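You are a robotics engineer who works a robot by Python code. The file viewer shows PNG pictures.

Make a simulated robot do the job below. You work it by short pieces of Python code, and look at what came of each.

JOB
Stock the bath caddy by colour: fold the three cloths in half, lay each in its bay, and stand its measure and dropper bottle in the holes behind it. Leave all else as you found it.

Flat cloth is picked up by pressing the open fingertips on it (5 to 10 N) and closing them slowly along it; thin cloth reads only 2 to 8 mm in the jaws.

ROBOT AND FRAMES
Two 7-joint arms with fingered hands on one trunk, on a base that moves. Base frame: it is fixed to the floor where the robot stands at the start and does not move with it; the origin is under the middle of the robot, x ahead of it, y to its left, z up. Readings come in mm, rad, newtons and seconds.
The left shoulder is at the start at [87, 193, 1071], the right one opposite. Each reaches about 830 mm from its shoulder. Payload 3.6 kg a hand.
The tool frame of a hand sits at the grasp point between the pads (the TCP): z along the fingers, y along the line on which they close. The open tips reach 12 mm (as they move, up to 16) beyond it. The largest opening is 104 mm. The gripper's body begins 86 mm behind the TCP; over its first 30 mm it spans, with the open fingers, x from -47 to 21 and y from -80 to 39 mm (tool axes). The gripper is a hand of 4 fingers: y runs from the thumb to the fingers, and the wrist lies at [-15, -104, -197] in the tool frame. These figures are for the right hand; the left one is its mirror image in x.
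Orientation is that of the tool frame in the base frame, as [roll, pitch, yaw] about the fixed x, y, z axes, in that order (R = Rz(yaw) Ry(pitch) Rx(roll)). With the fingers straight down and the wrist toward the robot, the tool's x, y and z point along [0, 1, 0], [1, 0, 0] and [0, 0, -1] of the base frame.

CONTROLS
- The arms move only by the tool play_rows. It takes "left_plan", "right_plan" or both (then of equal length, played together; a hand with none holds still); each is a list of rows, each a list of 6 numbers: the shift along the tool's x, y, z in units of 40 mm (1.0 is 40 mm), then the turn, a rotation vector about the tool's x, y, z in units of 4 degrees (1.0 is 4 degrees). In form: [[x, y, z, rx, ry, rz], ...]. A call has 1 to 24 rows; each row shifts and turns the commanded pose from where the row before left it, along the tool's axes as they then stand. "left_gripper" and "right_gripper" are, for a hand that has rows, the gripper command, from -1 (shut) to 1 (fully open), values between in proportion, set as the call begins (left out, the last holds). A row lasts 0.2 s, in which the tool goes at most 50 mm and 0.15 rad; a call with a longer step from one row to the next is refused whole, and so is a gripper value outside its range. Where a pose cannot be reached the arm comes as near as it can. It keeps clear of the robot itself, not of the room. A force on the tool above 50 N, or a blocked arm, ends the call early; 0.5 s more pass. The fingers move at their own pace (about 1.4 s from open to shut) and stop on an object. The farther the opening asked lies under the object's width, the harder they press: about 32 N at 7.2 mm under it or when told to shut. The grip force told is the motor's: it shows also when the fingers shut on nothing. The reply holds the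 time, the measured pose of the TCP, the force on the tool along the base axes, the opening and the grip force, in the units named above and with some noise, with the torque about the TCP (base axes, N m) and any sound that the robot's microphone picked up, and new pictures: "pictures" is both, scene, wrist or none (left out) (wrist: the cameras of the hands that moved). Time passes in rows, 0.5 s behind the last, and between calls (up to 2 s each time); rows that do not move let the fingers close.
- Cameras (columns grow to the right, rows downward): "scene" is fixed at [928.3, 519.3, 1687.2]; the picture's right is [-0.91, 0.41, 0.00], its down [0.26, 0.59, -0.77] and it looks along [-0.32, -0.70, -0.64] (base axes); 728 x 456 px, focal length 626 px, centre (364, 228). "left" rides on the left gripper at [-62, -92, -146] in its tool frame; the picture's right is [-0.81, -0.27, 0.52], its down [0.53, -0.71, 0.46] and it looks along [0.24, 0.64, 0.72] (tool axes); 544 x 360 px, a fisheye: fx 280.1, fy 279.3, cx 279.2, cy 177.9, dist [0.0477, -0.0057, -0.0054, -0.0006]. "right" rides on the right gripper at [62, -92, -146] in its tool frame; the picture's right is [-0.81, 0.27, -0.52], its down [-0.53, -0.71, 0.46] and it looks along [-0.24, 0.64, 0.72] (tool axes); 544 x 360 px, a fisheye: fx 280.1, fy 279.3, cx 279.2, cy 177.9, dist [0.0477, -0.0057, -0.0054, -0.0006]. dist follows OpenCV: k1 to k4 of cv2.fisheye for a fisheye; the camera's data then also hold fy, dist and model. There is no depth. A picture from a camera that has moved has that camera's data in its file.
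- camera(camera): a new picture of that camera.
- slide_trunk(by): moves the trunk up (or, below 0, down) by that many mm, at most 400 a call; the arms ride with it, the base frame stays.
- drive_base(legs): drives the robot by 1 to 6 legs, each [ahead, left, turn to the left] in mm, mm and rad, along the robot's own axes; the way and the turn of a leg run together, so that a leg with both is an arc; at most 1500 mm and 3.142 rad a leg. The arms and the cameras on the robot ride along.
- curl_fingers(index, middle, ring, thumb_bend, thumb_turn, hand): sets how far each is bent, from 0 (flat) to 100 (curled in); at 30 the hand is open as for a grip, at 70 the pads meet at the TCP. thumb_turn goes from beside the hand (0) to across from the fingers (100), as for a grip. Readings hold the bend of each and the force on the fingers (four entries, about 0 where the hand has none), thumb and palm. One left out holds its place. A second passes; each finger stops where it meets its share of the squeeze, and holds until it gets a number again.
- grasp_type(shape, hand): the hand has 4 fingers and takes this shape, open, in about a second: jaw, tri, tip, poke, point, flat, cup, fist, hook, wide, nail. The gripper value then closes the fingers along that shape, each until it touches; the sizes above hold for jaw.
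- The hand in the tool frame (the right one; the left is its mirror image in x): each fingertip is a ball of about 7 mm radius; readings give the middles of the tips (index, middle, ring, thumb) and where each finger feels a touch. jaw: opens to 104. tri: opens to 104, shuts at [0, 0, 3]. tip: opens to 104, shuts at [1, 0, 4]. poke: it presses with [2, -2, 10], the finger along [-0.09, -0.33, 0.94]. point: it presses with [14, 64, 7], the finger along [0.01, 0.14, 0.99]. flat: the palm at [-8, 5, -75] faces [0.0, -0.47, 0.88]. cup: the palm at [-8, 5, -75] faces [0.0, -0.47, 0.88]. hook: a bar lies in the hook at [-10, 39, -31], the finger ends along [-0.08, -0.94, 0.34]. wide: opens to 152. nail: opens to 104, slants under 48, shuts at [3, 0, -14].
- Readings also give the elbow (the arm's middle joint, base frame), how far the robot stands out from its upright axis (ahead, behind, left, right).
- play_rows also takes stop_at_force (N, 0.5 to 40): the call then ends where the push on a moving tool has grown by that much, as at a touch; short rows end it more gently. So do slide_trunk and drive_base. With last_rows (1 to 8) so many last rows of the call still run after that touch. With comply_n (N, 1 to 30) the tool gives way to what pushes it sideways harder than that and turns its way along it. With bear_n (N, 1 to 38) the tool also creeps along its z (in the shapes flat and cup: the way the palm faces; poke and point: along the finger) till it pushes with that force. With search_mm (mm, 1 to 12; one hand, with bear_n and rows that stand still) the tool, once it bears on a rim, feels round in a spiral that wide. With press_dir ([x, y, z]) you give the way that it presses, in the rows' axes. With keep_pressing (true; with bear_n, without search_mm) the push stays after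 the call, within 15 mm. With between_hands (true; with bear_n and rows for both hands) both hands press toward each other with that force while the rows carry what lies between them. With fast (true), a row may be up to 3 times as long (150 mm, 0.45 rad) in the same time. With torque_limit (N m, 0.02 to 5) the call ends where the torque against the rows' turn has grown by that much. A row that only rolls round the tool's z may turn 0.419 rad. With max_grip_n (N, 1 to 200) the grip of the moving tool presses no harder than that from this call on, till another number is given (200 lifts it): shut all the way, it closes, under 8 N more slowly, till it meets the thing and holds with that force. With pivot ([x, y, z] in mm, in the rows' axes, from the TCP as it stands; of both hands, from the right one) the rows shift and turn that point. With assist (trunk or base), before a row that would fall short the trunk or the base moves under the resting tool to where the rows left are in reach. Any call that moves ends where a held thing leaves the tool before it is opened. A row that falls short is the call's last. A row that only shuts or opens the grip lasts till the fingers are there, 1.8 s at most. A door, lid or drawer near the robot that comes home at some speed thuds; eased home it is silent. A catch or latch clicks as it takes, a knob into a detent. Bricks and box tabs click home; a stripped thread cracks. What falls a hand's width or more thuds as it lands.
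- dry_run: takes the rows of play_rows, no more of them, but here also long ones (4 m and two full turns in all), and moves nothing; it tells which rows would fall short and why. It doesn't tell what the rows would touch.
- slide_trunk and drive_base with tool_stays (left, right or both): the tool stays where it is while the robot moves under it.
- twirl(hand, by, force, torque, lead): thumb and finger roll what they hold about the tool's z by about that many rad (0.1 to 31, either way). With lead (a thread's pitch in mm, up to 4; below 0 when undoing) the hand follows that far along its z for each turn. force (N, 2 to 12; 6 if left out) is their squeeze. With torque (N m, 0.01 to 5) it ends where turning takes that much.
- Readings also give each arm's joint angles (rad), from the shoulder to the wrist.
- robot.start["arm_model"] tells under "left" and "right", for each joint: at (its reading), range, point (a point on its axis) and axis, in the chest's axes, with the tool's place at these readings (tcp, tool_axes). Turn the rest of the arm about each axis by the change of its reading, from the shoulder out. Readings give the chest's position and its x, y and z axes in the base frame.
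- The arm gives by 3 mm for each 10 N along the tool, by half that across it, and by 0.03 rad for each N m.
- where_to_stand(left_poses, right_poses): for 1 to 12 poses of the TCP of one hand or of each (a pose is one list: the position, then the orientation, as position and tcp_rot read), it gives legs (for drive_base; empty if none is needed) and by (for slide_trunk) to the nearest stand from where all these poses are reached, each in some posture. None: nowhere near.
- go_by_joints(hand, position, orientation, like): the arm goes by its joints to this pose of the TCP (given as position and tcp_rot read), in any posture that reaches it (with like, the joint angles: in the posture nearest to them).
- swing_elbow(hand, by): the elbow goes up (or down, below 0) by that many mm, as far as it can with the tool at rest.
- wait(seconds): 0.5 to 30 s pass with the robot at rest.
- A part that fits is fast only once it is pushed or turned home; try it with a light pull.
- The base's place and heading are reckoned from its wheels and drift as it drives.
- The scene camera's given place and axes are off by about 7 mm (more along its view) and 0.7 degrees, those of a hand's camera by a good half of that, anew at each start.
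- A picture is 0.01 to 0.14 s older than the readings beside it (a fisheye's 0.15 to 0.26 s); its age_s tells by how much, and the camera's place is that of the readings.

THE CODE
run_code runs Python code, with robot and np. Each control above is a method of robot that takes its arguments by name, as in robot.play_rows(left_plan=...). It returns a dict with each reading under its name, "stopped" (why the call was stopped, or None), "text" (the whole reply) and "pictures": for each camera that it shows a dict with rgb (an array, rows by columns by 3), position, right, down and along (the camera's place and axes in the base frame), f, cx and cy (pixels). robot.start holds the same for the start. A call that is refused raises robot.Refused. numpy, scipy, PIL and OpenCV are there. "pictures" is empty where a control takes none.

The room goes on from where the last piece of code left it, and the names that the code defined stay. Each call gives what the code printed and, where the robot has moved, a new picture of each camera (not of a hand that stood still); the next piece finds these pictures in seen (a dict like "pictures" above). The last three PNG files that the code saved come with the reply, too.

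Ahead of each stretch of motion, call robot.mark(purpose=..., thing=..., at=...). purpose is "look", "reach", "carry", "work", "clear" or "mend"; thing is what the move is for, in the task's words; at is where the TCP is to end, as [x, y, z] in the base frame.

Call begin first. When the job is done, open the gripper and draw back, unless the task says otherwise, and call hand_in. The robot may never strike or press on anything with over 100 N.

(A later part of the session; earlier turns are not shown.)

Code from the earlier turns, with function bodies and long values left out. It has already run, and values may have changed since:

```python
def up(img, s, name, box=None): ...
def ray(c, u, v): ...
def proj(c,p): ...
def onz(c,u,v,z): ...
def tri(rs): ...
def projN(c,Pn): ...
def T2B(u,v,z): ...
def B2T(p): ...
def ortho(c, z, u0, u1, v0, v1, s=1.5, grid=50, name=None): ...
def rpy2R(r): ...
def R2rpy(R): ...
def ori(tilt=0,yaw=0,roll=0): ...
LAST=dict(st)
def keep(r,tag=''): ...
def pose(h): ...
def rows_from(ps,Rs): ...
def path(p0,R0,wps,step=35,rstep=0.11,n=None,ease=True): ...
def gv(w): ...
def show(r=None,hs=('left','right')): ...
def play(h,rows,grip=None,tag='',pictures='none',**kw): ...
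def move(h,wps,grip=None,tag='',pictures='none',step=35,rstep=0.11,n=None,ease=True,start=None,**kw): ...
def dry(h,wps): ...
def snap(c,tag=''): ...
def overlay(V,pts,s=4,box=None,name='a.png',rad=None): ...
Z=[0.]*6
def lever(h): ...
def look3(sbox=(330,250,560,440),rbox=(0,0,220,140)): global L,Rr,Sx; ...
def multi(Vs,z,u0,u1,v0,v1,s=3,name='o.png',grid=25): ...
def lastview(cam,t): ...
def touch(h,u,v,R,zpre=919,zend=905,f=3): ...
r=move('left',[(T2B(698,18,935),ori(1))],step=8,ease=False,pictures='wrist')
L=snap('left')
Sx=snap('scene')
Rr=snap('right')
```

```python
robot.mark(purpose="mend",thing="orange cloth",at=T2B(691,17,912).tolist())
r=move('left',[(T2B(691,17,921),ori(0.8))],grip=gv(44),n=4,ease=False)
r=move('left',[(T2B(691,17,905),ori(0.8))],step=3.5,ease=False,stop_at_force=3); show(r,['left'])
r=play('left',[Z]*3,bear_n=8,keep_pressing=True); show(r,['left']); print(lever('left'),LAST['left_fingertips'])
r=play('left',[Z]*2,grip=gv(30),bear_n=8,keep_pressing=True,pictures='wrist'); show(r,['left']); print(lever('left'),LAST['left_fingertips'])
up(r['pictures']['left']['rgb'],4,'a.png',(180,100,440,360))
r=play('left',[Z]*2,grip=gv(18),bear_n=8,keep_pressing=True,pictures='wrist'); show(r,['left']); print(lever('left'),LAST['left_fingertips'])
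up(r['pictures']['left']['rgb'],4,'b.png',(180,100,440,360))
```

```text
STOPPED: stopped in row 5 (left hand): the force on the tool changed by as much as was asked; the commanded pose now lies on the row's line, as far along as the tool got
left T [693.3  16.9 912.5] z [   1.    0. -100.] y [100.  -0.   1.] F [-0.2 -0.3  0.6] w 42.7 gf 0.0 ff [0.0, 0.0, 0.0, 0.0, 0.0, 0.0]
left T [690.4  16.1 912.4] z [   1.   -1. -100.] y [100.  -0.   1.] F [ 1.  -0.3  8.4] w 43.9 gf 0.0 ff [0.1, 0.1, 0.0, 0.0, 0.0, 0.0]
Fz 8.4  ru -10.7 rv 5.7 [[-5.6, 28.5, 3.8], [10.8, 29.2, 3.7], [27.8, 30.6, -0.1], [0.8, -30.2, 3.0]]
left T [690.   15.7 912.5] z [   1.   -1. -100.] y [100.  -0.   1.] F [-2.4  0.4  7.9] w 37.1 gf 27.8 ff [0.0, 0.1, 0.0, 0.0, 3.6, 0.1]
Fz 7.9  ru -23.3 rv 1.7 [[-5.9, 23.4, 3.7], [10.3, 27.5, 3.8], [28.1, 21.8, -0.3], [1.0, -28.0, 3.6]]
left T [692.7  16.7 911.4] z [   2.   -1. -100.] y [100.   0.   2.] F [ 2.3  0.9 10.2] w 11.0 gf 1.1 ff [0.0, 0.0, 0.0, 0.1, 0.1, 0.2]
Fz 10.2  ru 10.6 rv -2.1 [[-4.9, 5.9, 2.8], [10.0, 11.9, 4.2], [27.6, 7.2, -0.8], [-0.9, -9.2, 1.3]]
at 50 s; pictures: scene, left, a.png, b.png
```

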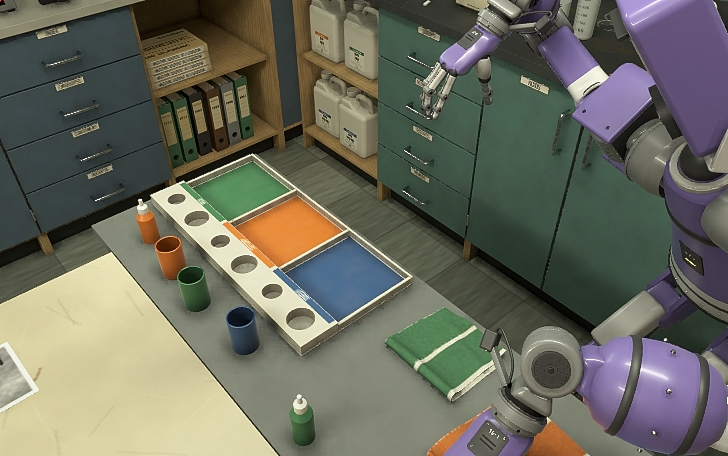

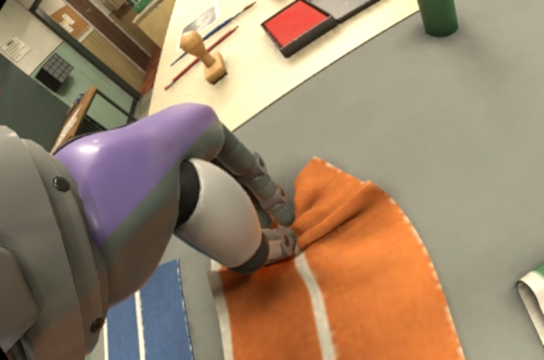

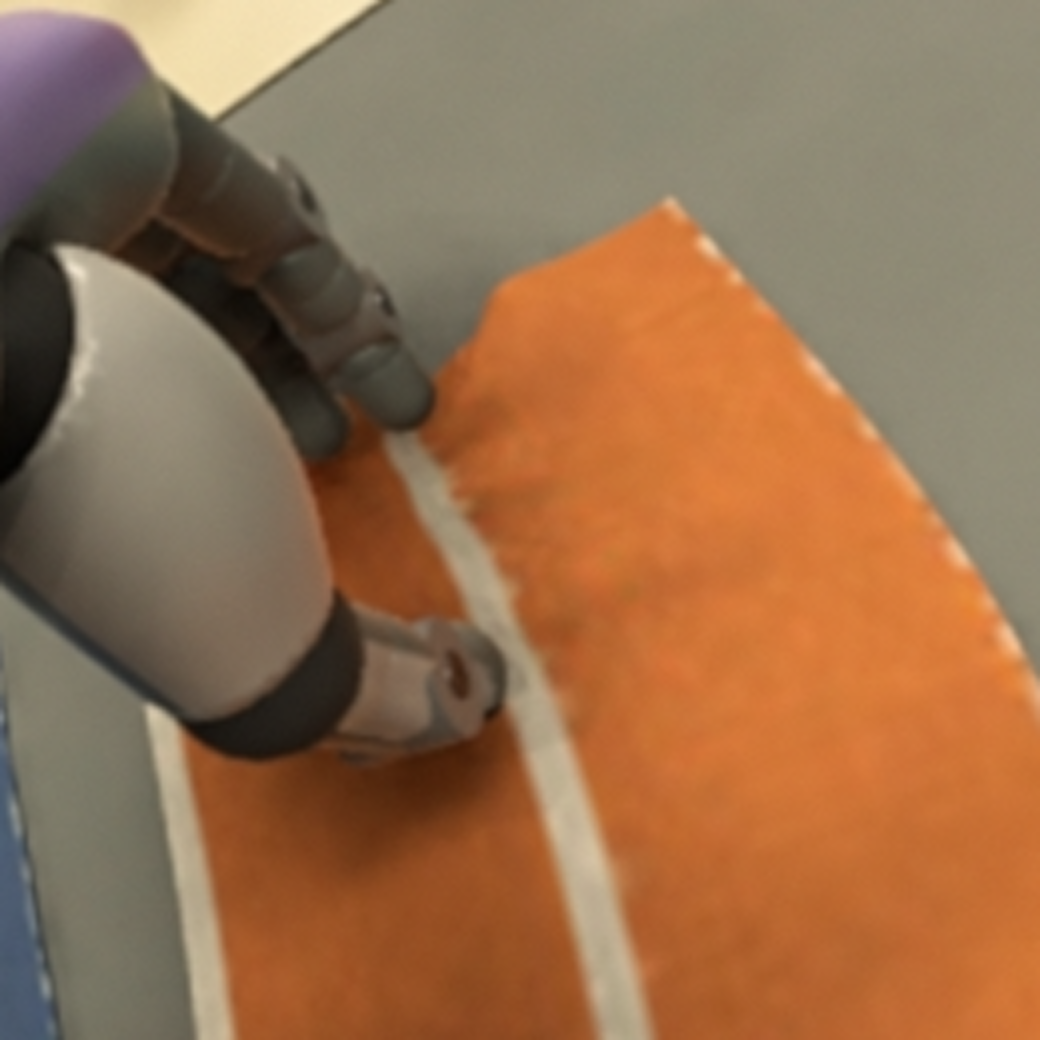

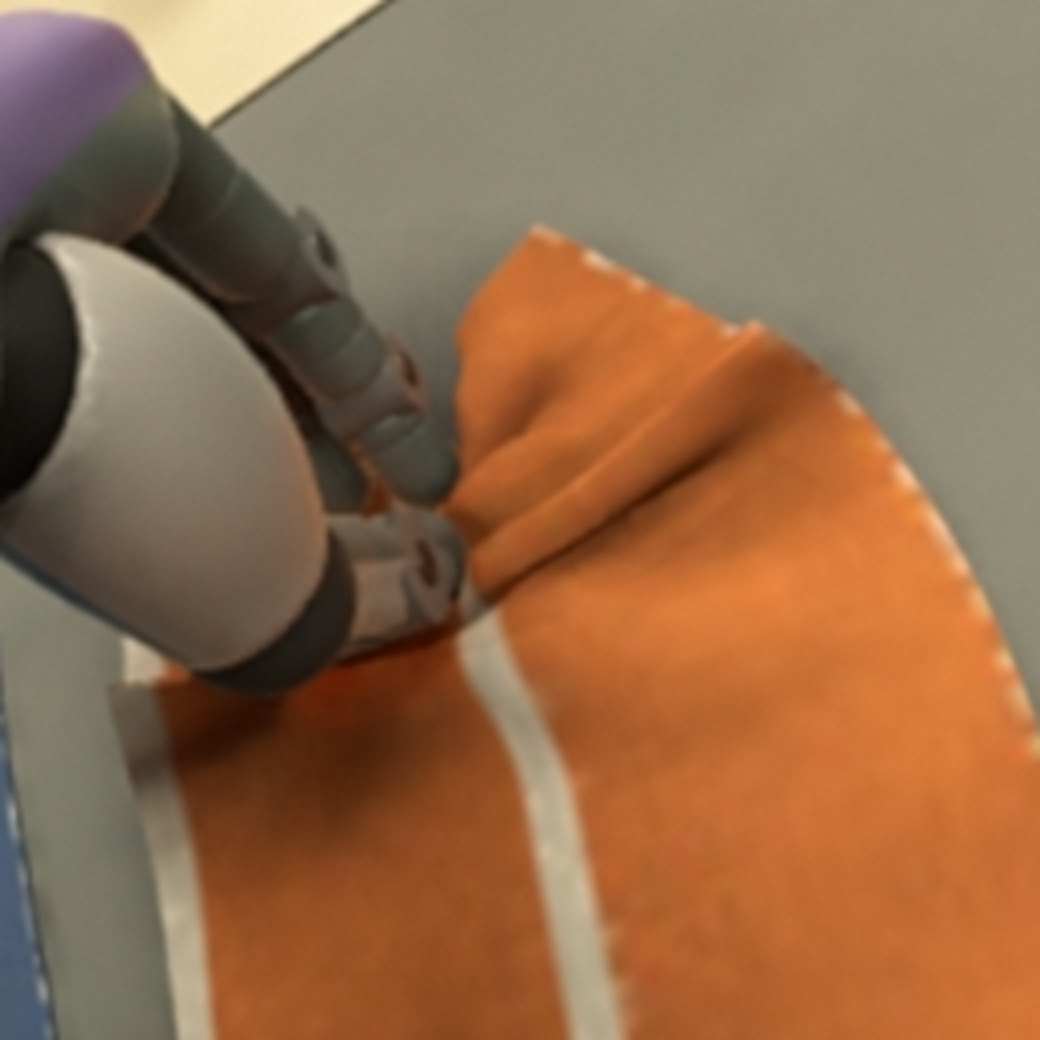

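```python
r=play('left',[Z]*4,grip=-1,bear_n=6,pictures='wrist'); show(r,['left']); print(lever('left'),LAST['left_fingertips'])
up(r['pictures']['left']['rgb'],4,'a.png',(180,100,440,360))
if not r['stopped'] and LAST['left_grip_width']>0.5:
    robot.mark(purpose="work",thing="orange cloth",at=T2B(530,21,925).tolist())
    r=move('left',[(T2B(683,17,935),ori(1))],step=8,ease=False,pictures='wrist'); show(r,['left'])
    up(r['pictures']['left']['rgb'],4,'b.png',(180,100,440,360))
```

```text
left T [691.3  18.7 912.2] z [   2.   -0. -100.] y [100.   0.   2.] F [1.4 3.2 6.4] w 1.5 gf 31.9 ff [0.1, 0.0, 0.1, 0.0, 0.0, 0.0]
Fz 6.4  ru 9.3 rv 3.8 [[-7.0, 6.2, 4.6], [10.8, 5.7, 2.1], [27.9, 3.3, -0.7], [0.7, 3.0, -1.2]]
left T [682.9  15.6 933.2] z [   1.    0. -100.] y [100.  -0.   1.] F [-0.1 -0.1  0.1] w 0.4 gf 31.9 ff [0.0, 0.0, 0.0, 0.0, 0.0, 0.0]
at 54 s; pictures: scene, left, a.png, b.png
```

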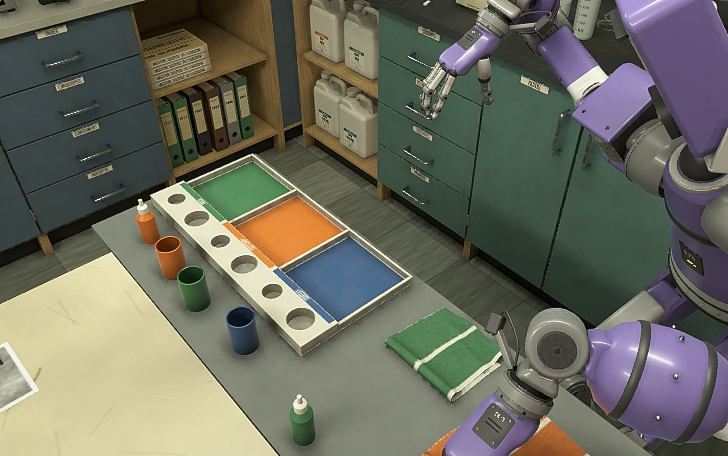

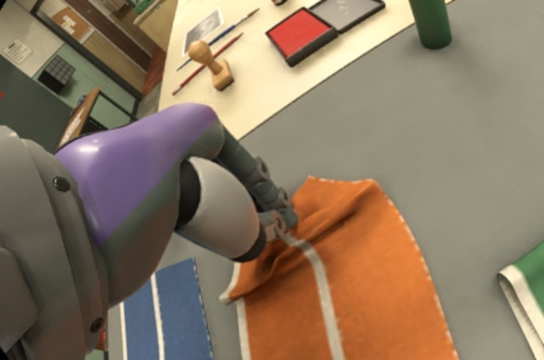

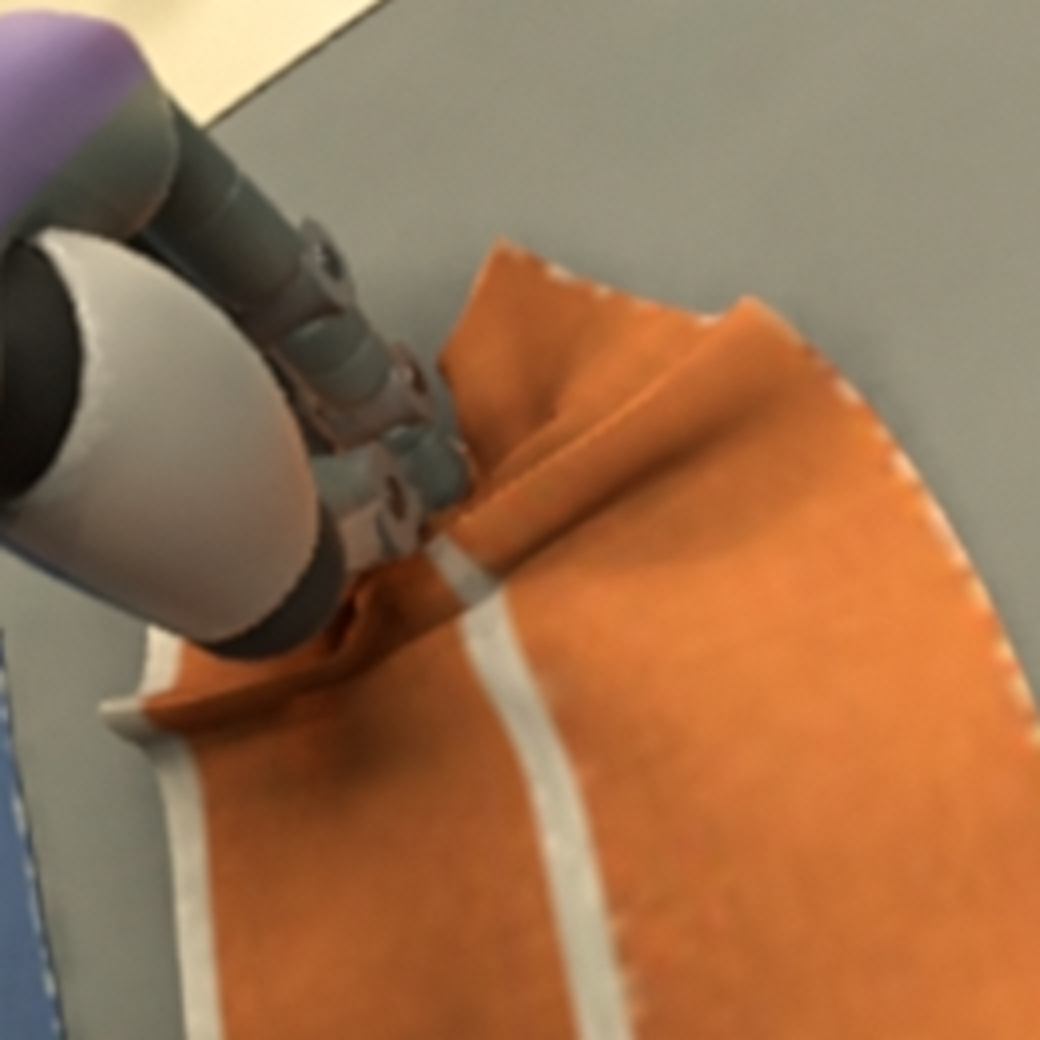

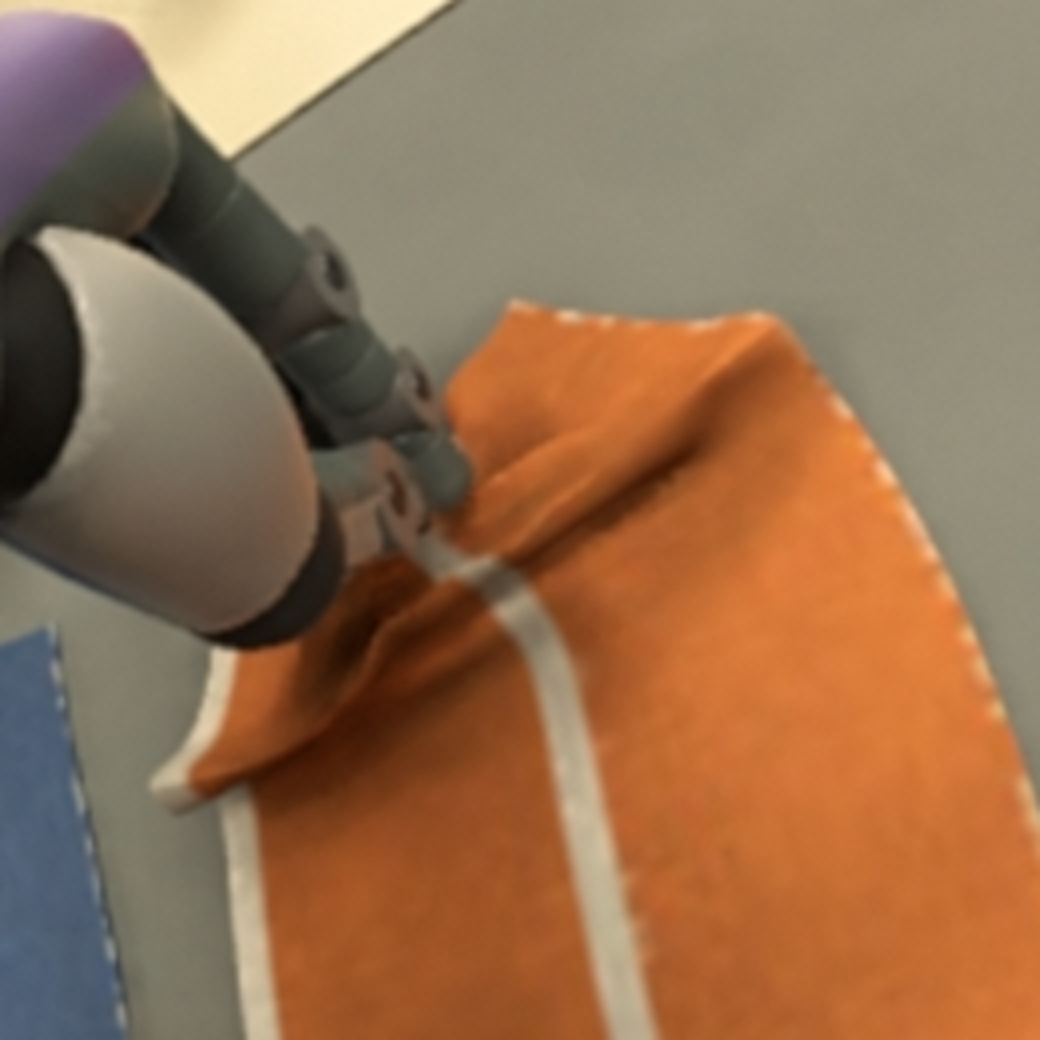

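```python
r=move('left',[(T2B(660,18,970),ori(4)),(T2B(615,20,995),ori(9))],step=18,pictures='both',tag='o top')
show(r,['left']); look3(sbox=(400,300,660,456),rbox=(0,0,140,100)); multi([L,Rr,Sx],901.5,440,720,-90,130,s=2.6)
```

```text
left T [614.7  19.9 994.2] z [ 15.  -0. -99.] y [99.  0. 15.] F [ 0.4 -0.2  1.1] w 0.4 gf 31.8 ff [0.1, 0.1, 0.0, 0.0, 0.0, 0.0]
at 58 s; pictures: scene, left, s.png, r.png, o.png
```

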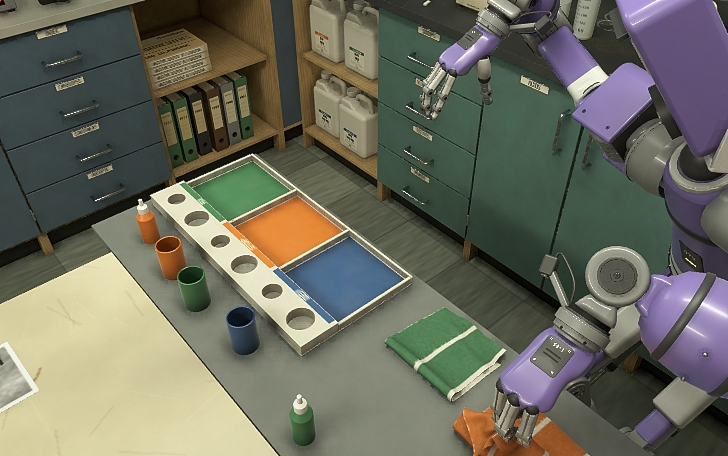

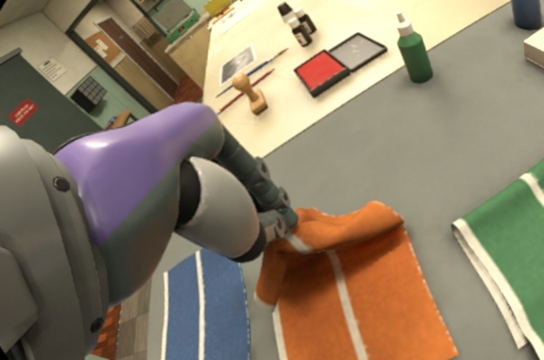

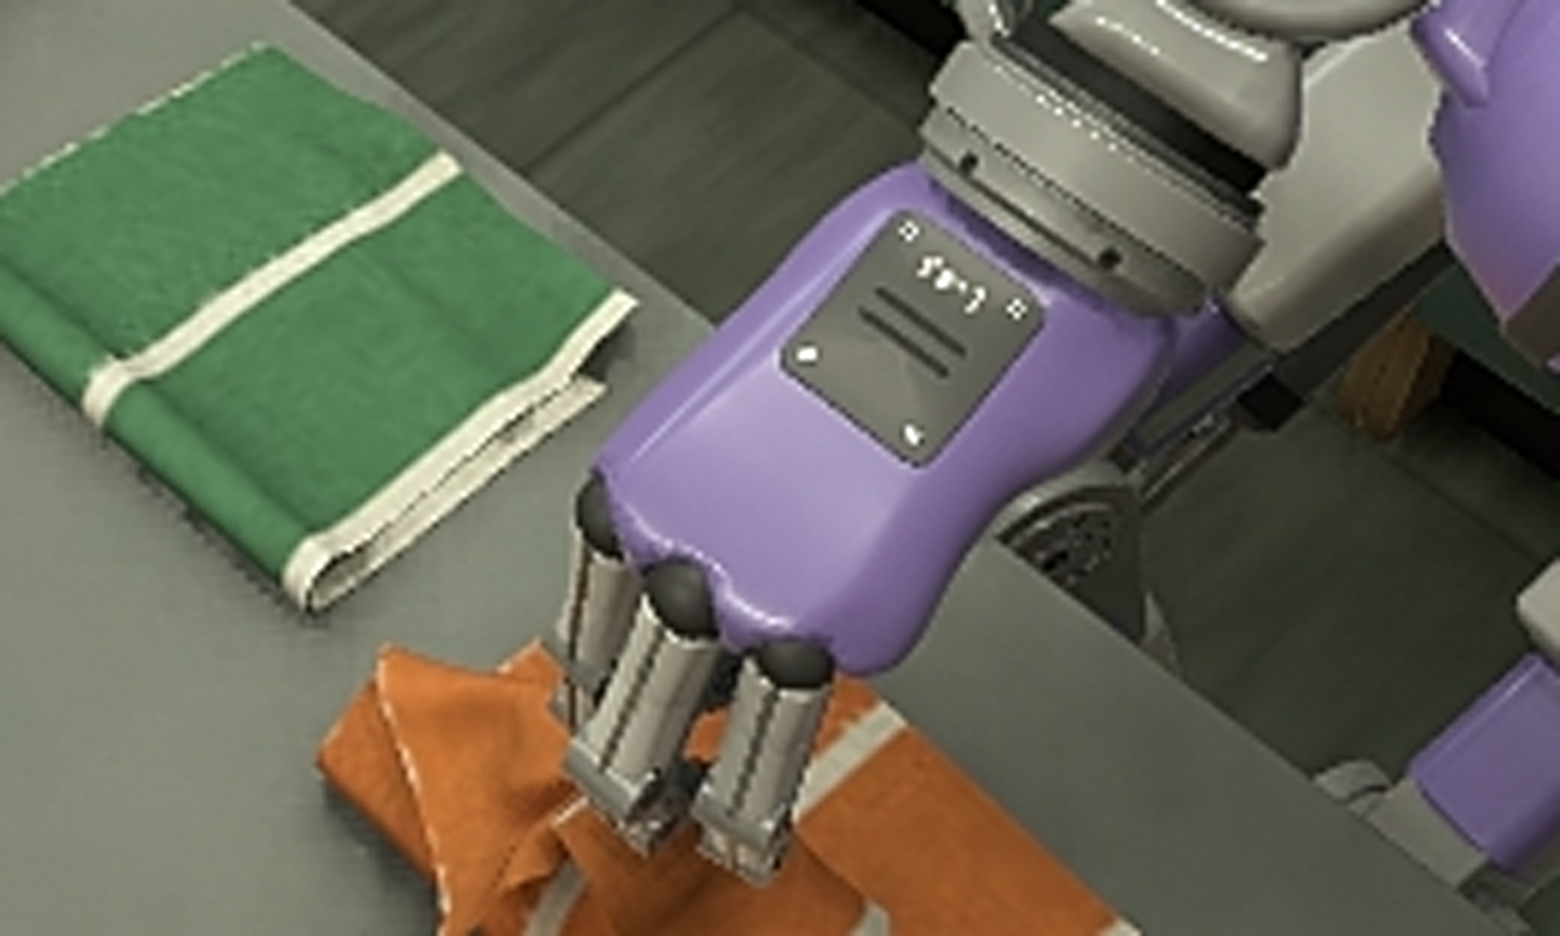

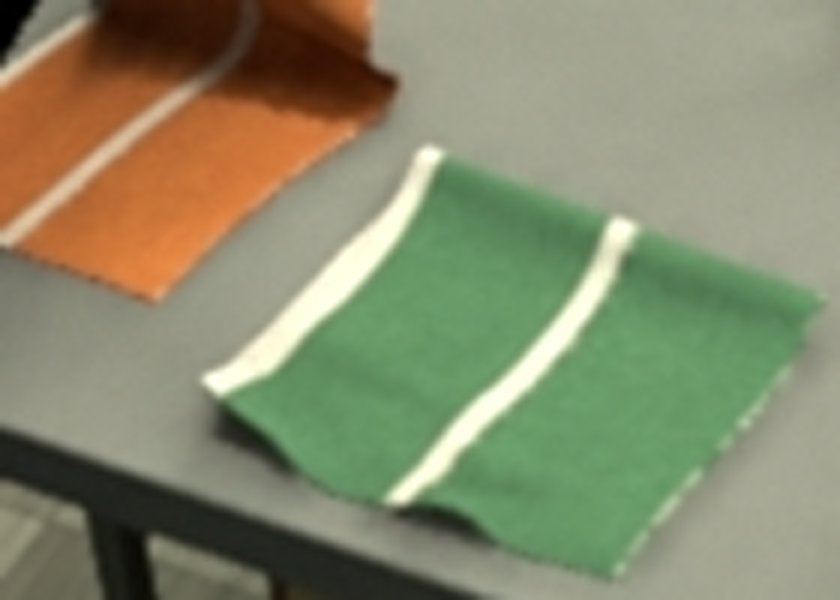

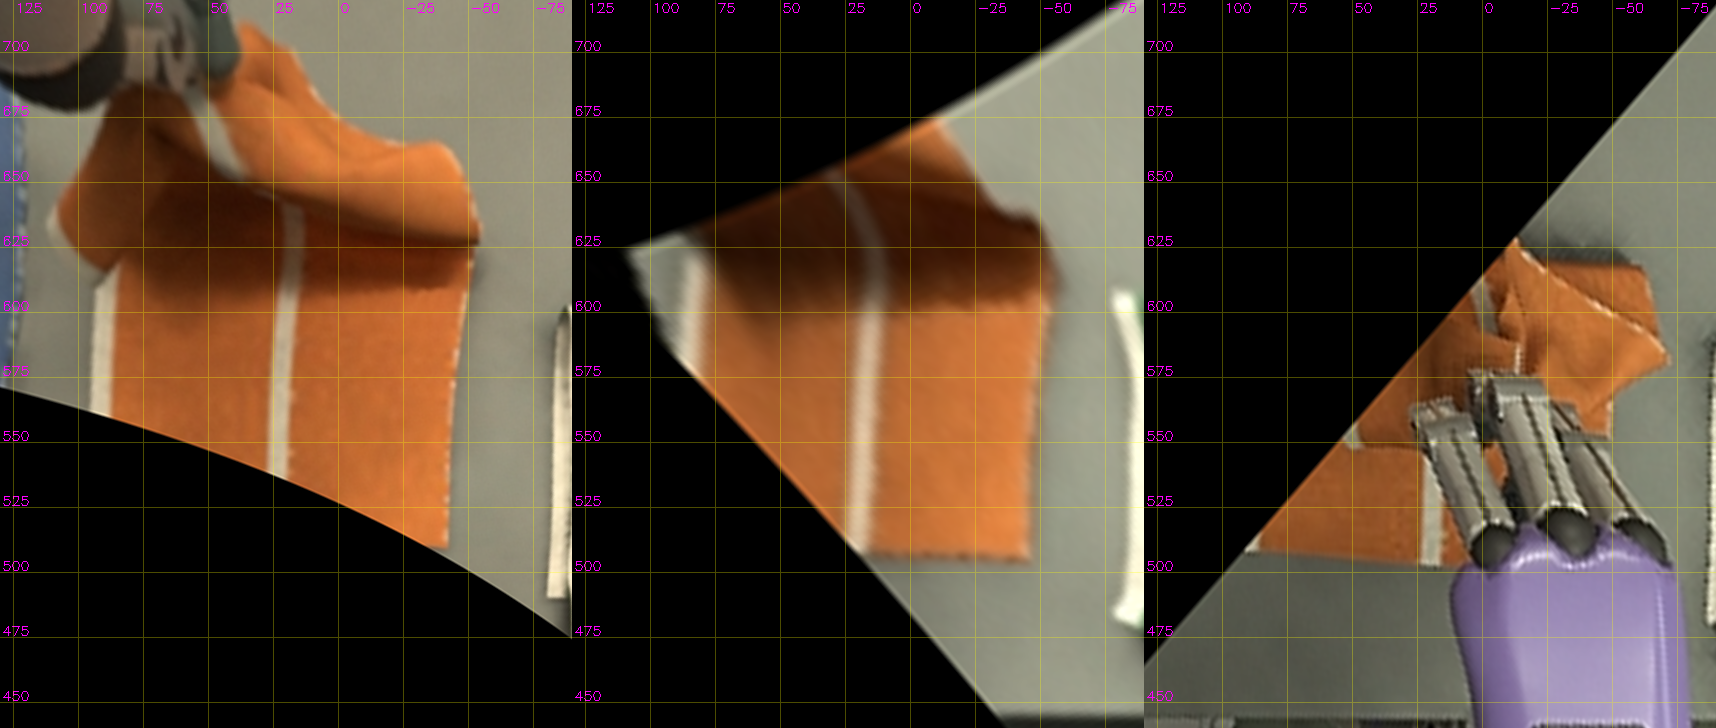

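```python
r=move('left',[(T2B(585,23,972),ori(14)),(T2B(560,24,928),ori(20))],step=18,pictures='both',tag='o down')
show(r,['left']); look3(sbox=(400,300,660,456),rbox=(0,0,140,100)); up(L['rgb'],3,'l.png'); up(Sx['rgb'],6,'s.png',(400,300,660,456)); multi([L,Rr,Sx],903,440,720,-90,130,s=2.6)
```

```text
left T [559.9  23.6 927.9] z [ 34.  -0. -94.] y [94. -0. 34.] F [ 0.4 -0.2  0.5] w 0.4 gf 32.0 ff [0.0, 0.0, 0.0, 0.0, 0.0, 0.0]
at 62 s; pictures: scene, left, l.png, s.png, o.png
```

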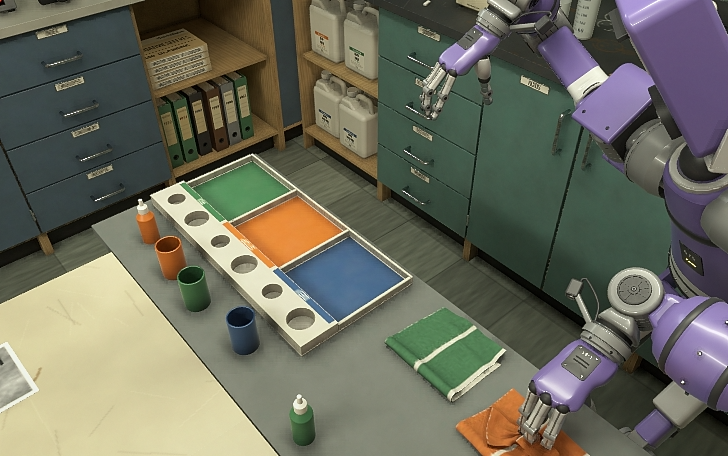

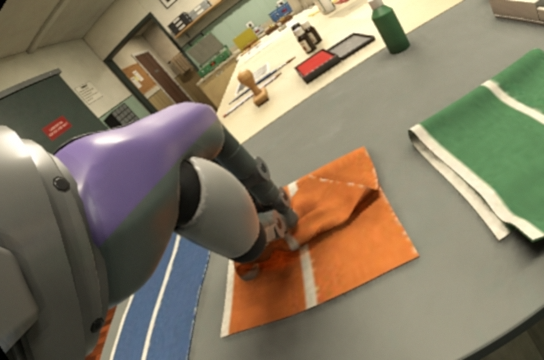

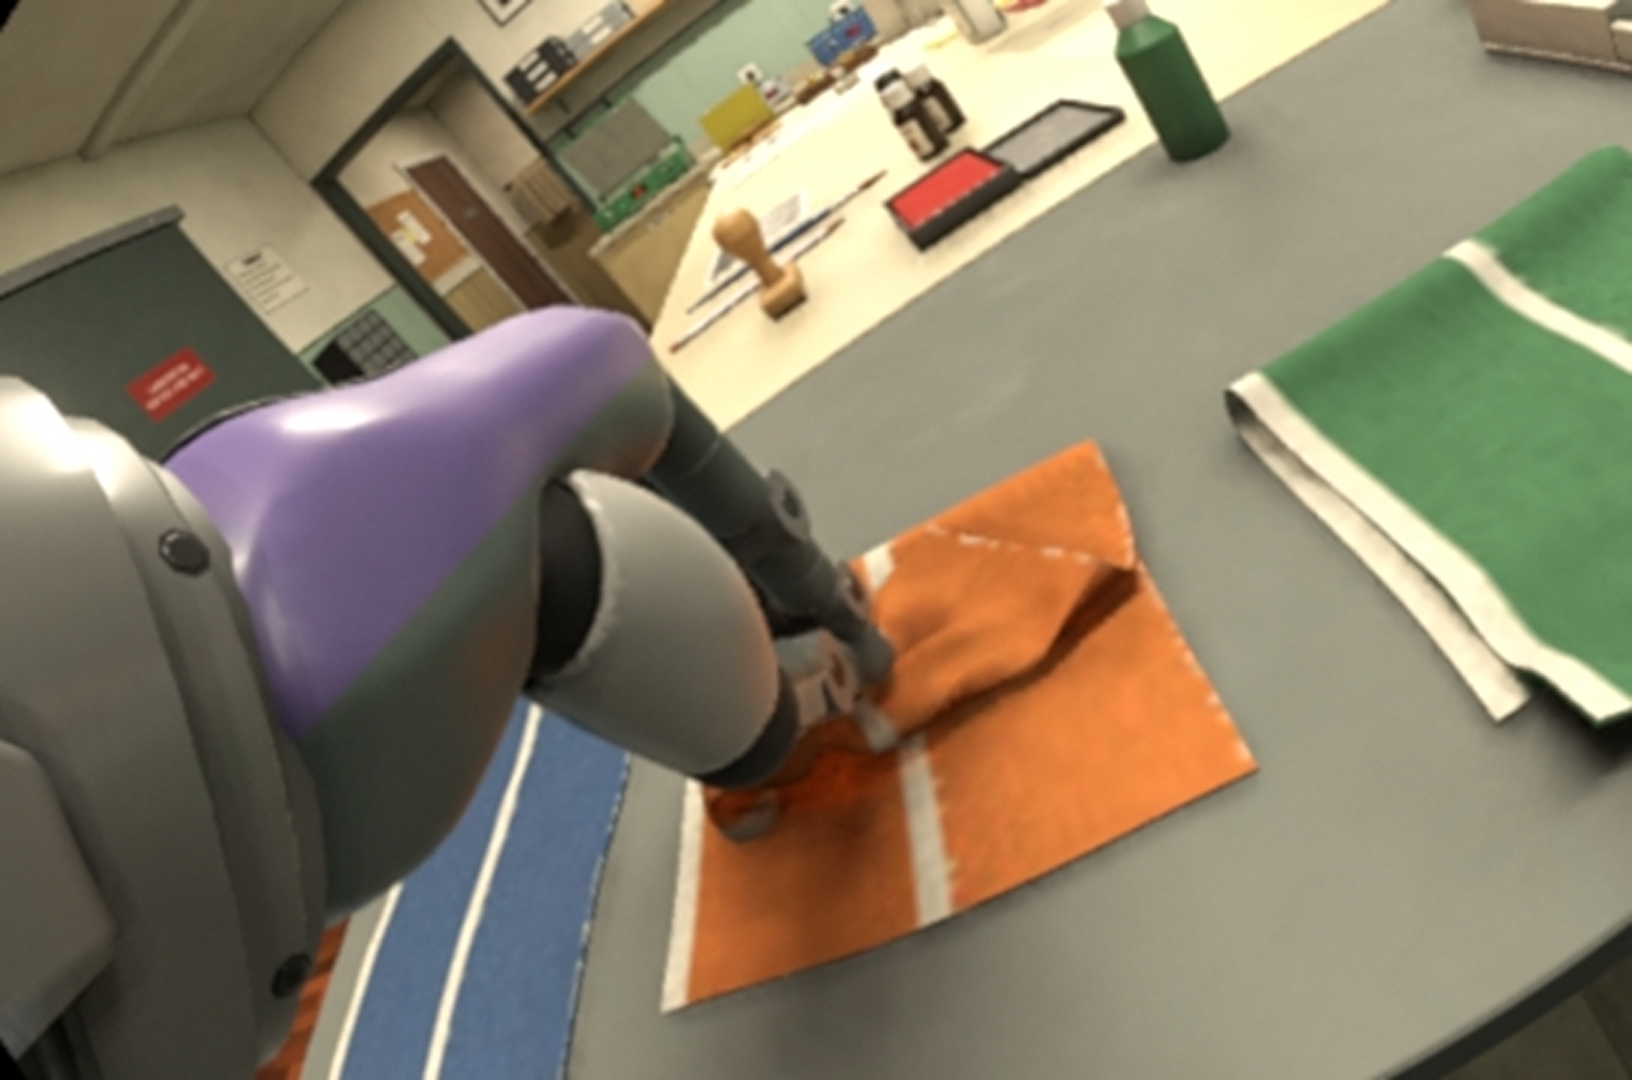

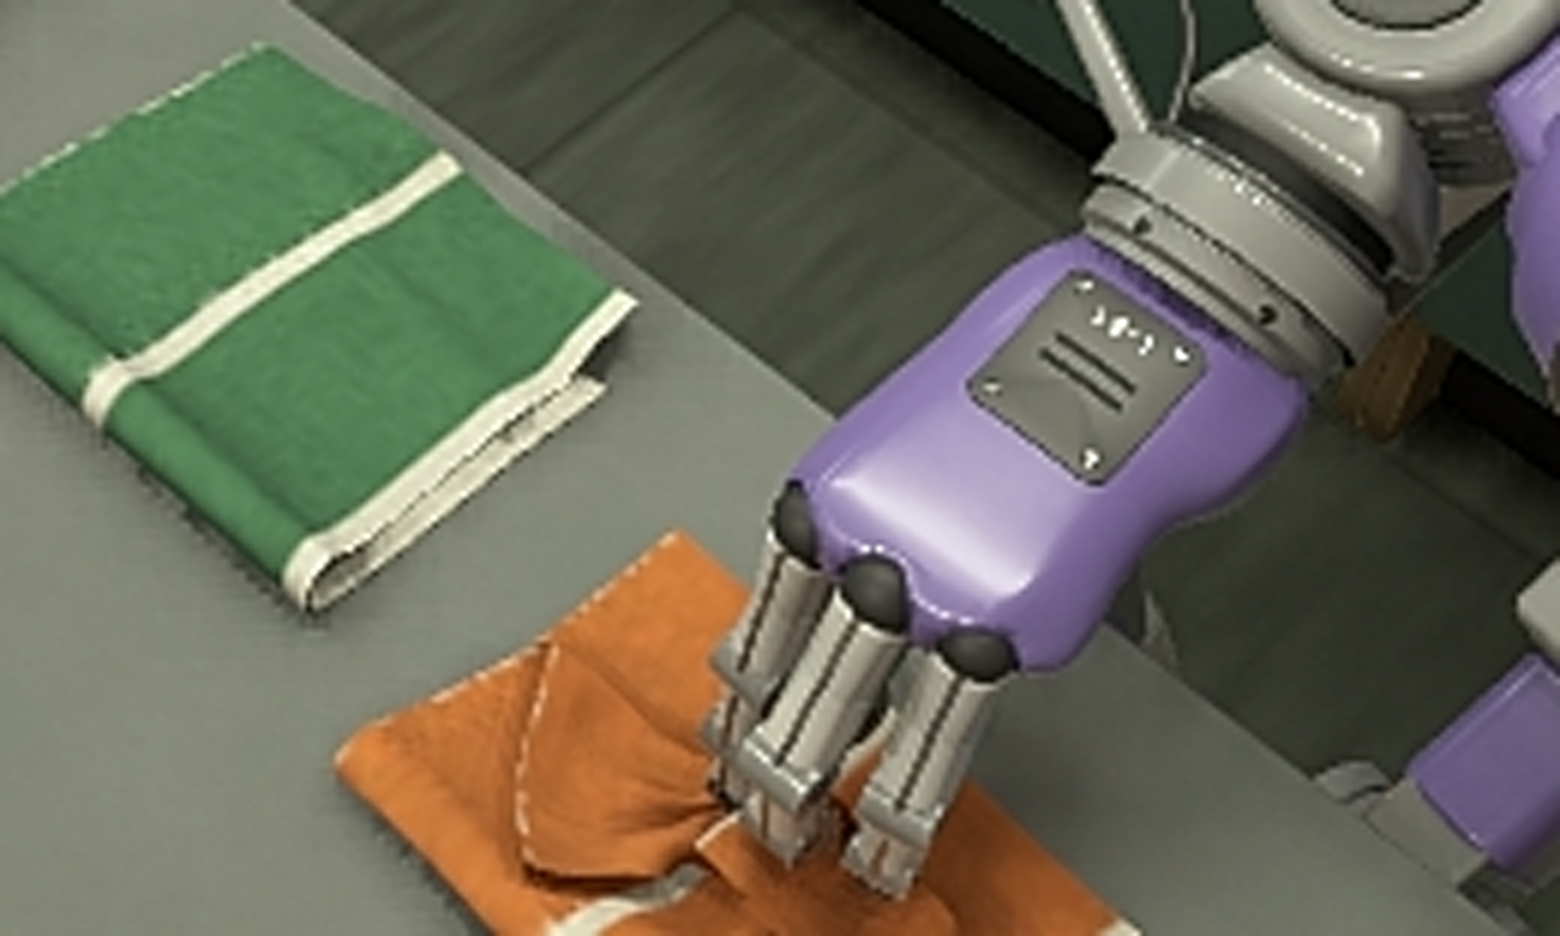

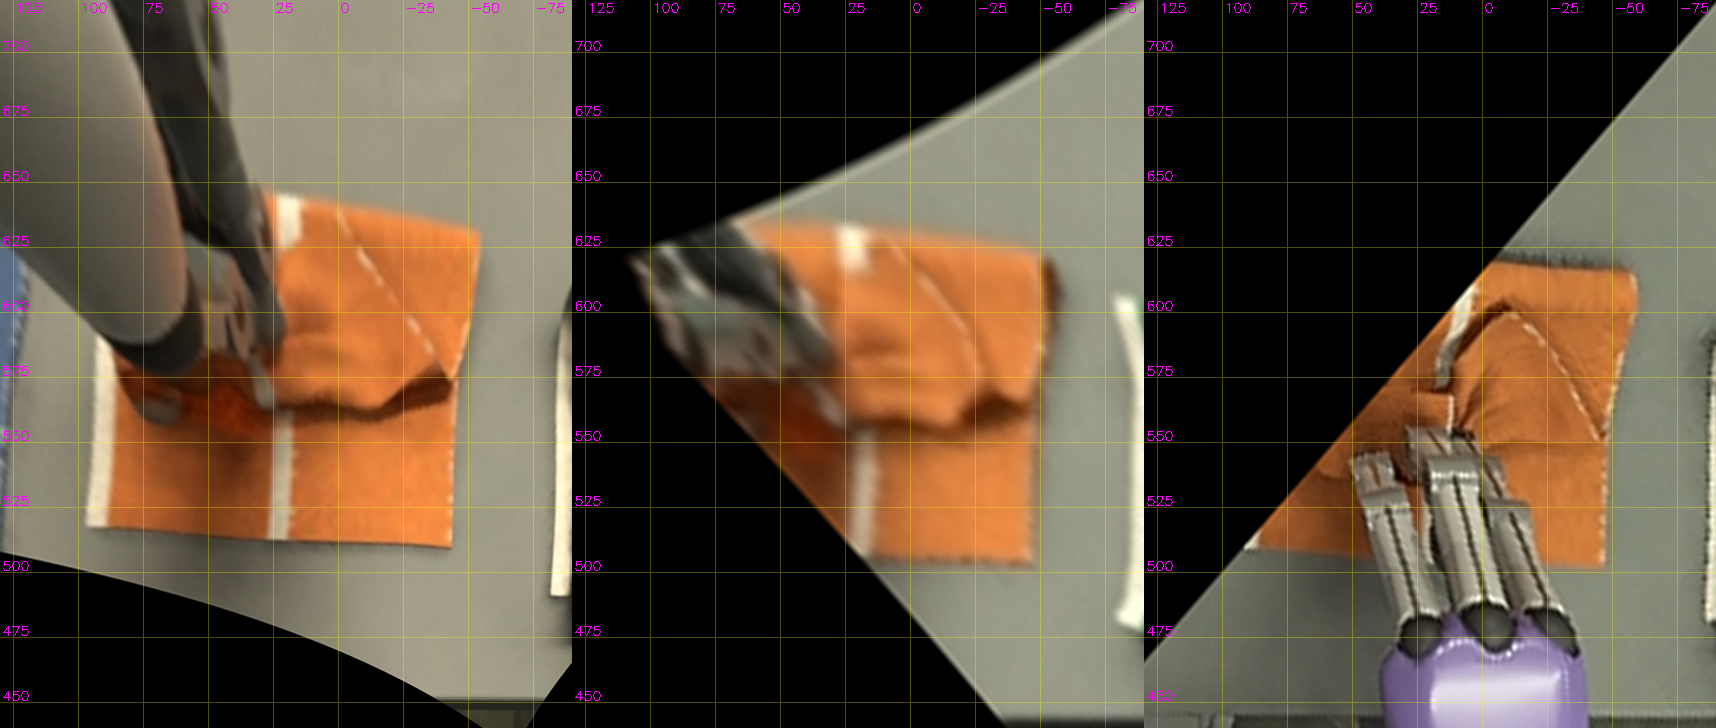

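```python
r=move('left',[(T2B(538,24,926),ori(22))],step=8,ease=False,pictures='both',tag='o pull')
show(r,['left'])
def lookO(z=903,box=(440,720,-90,130),sbox=(400,300,660,456)):
    global L,Sx,Rr
    L=snap('left'); Sx=snap('scene'); Rr=snap('right')
    up(L['rgb'],3,'l.png'); up(Sx['rgb'],6,'s.png',sbox); multi([L,Rr,Sx],z,*box,s=2.6)
lookO()
```

```text
left T [538.3  24.1 924.4] z [ 38.   0. -93.] y [93.  1. 38.] F [-0.   0.9 -0.3] w 0.4 gf 32.5 ff [0.0, 0.0, 0.0, 0.1, 0.0, 0.1]
at 64 s; pictures: scene, left, l.png, s.png, o.png
```

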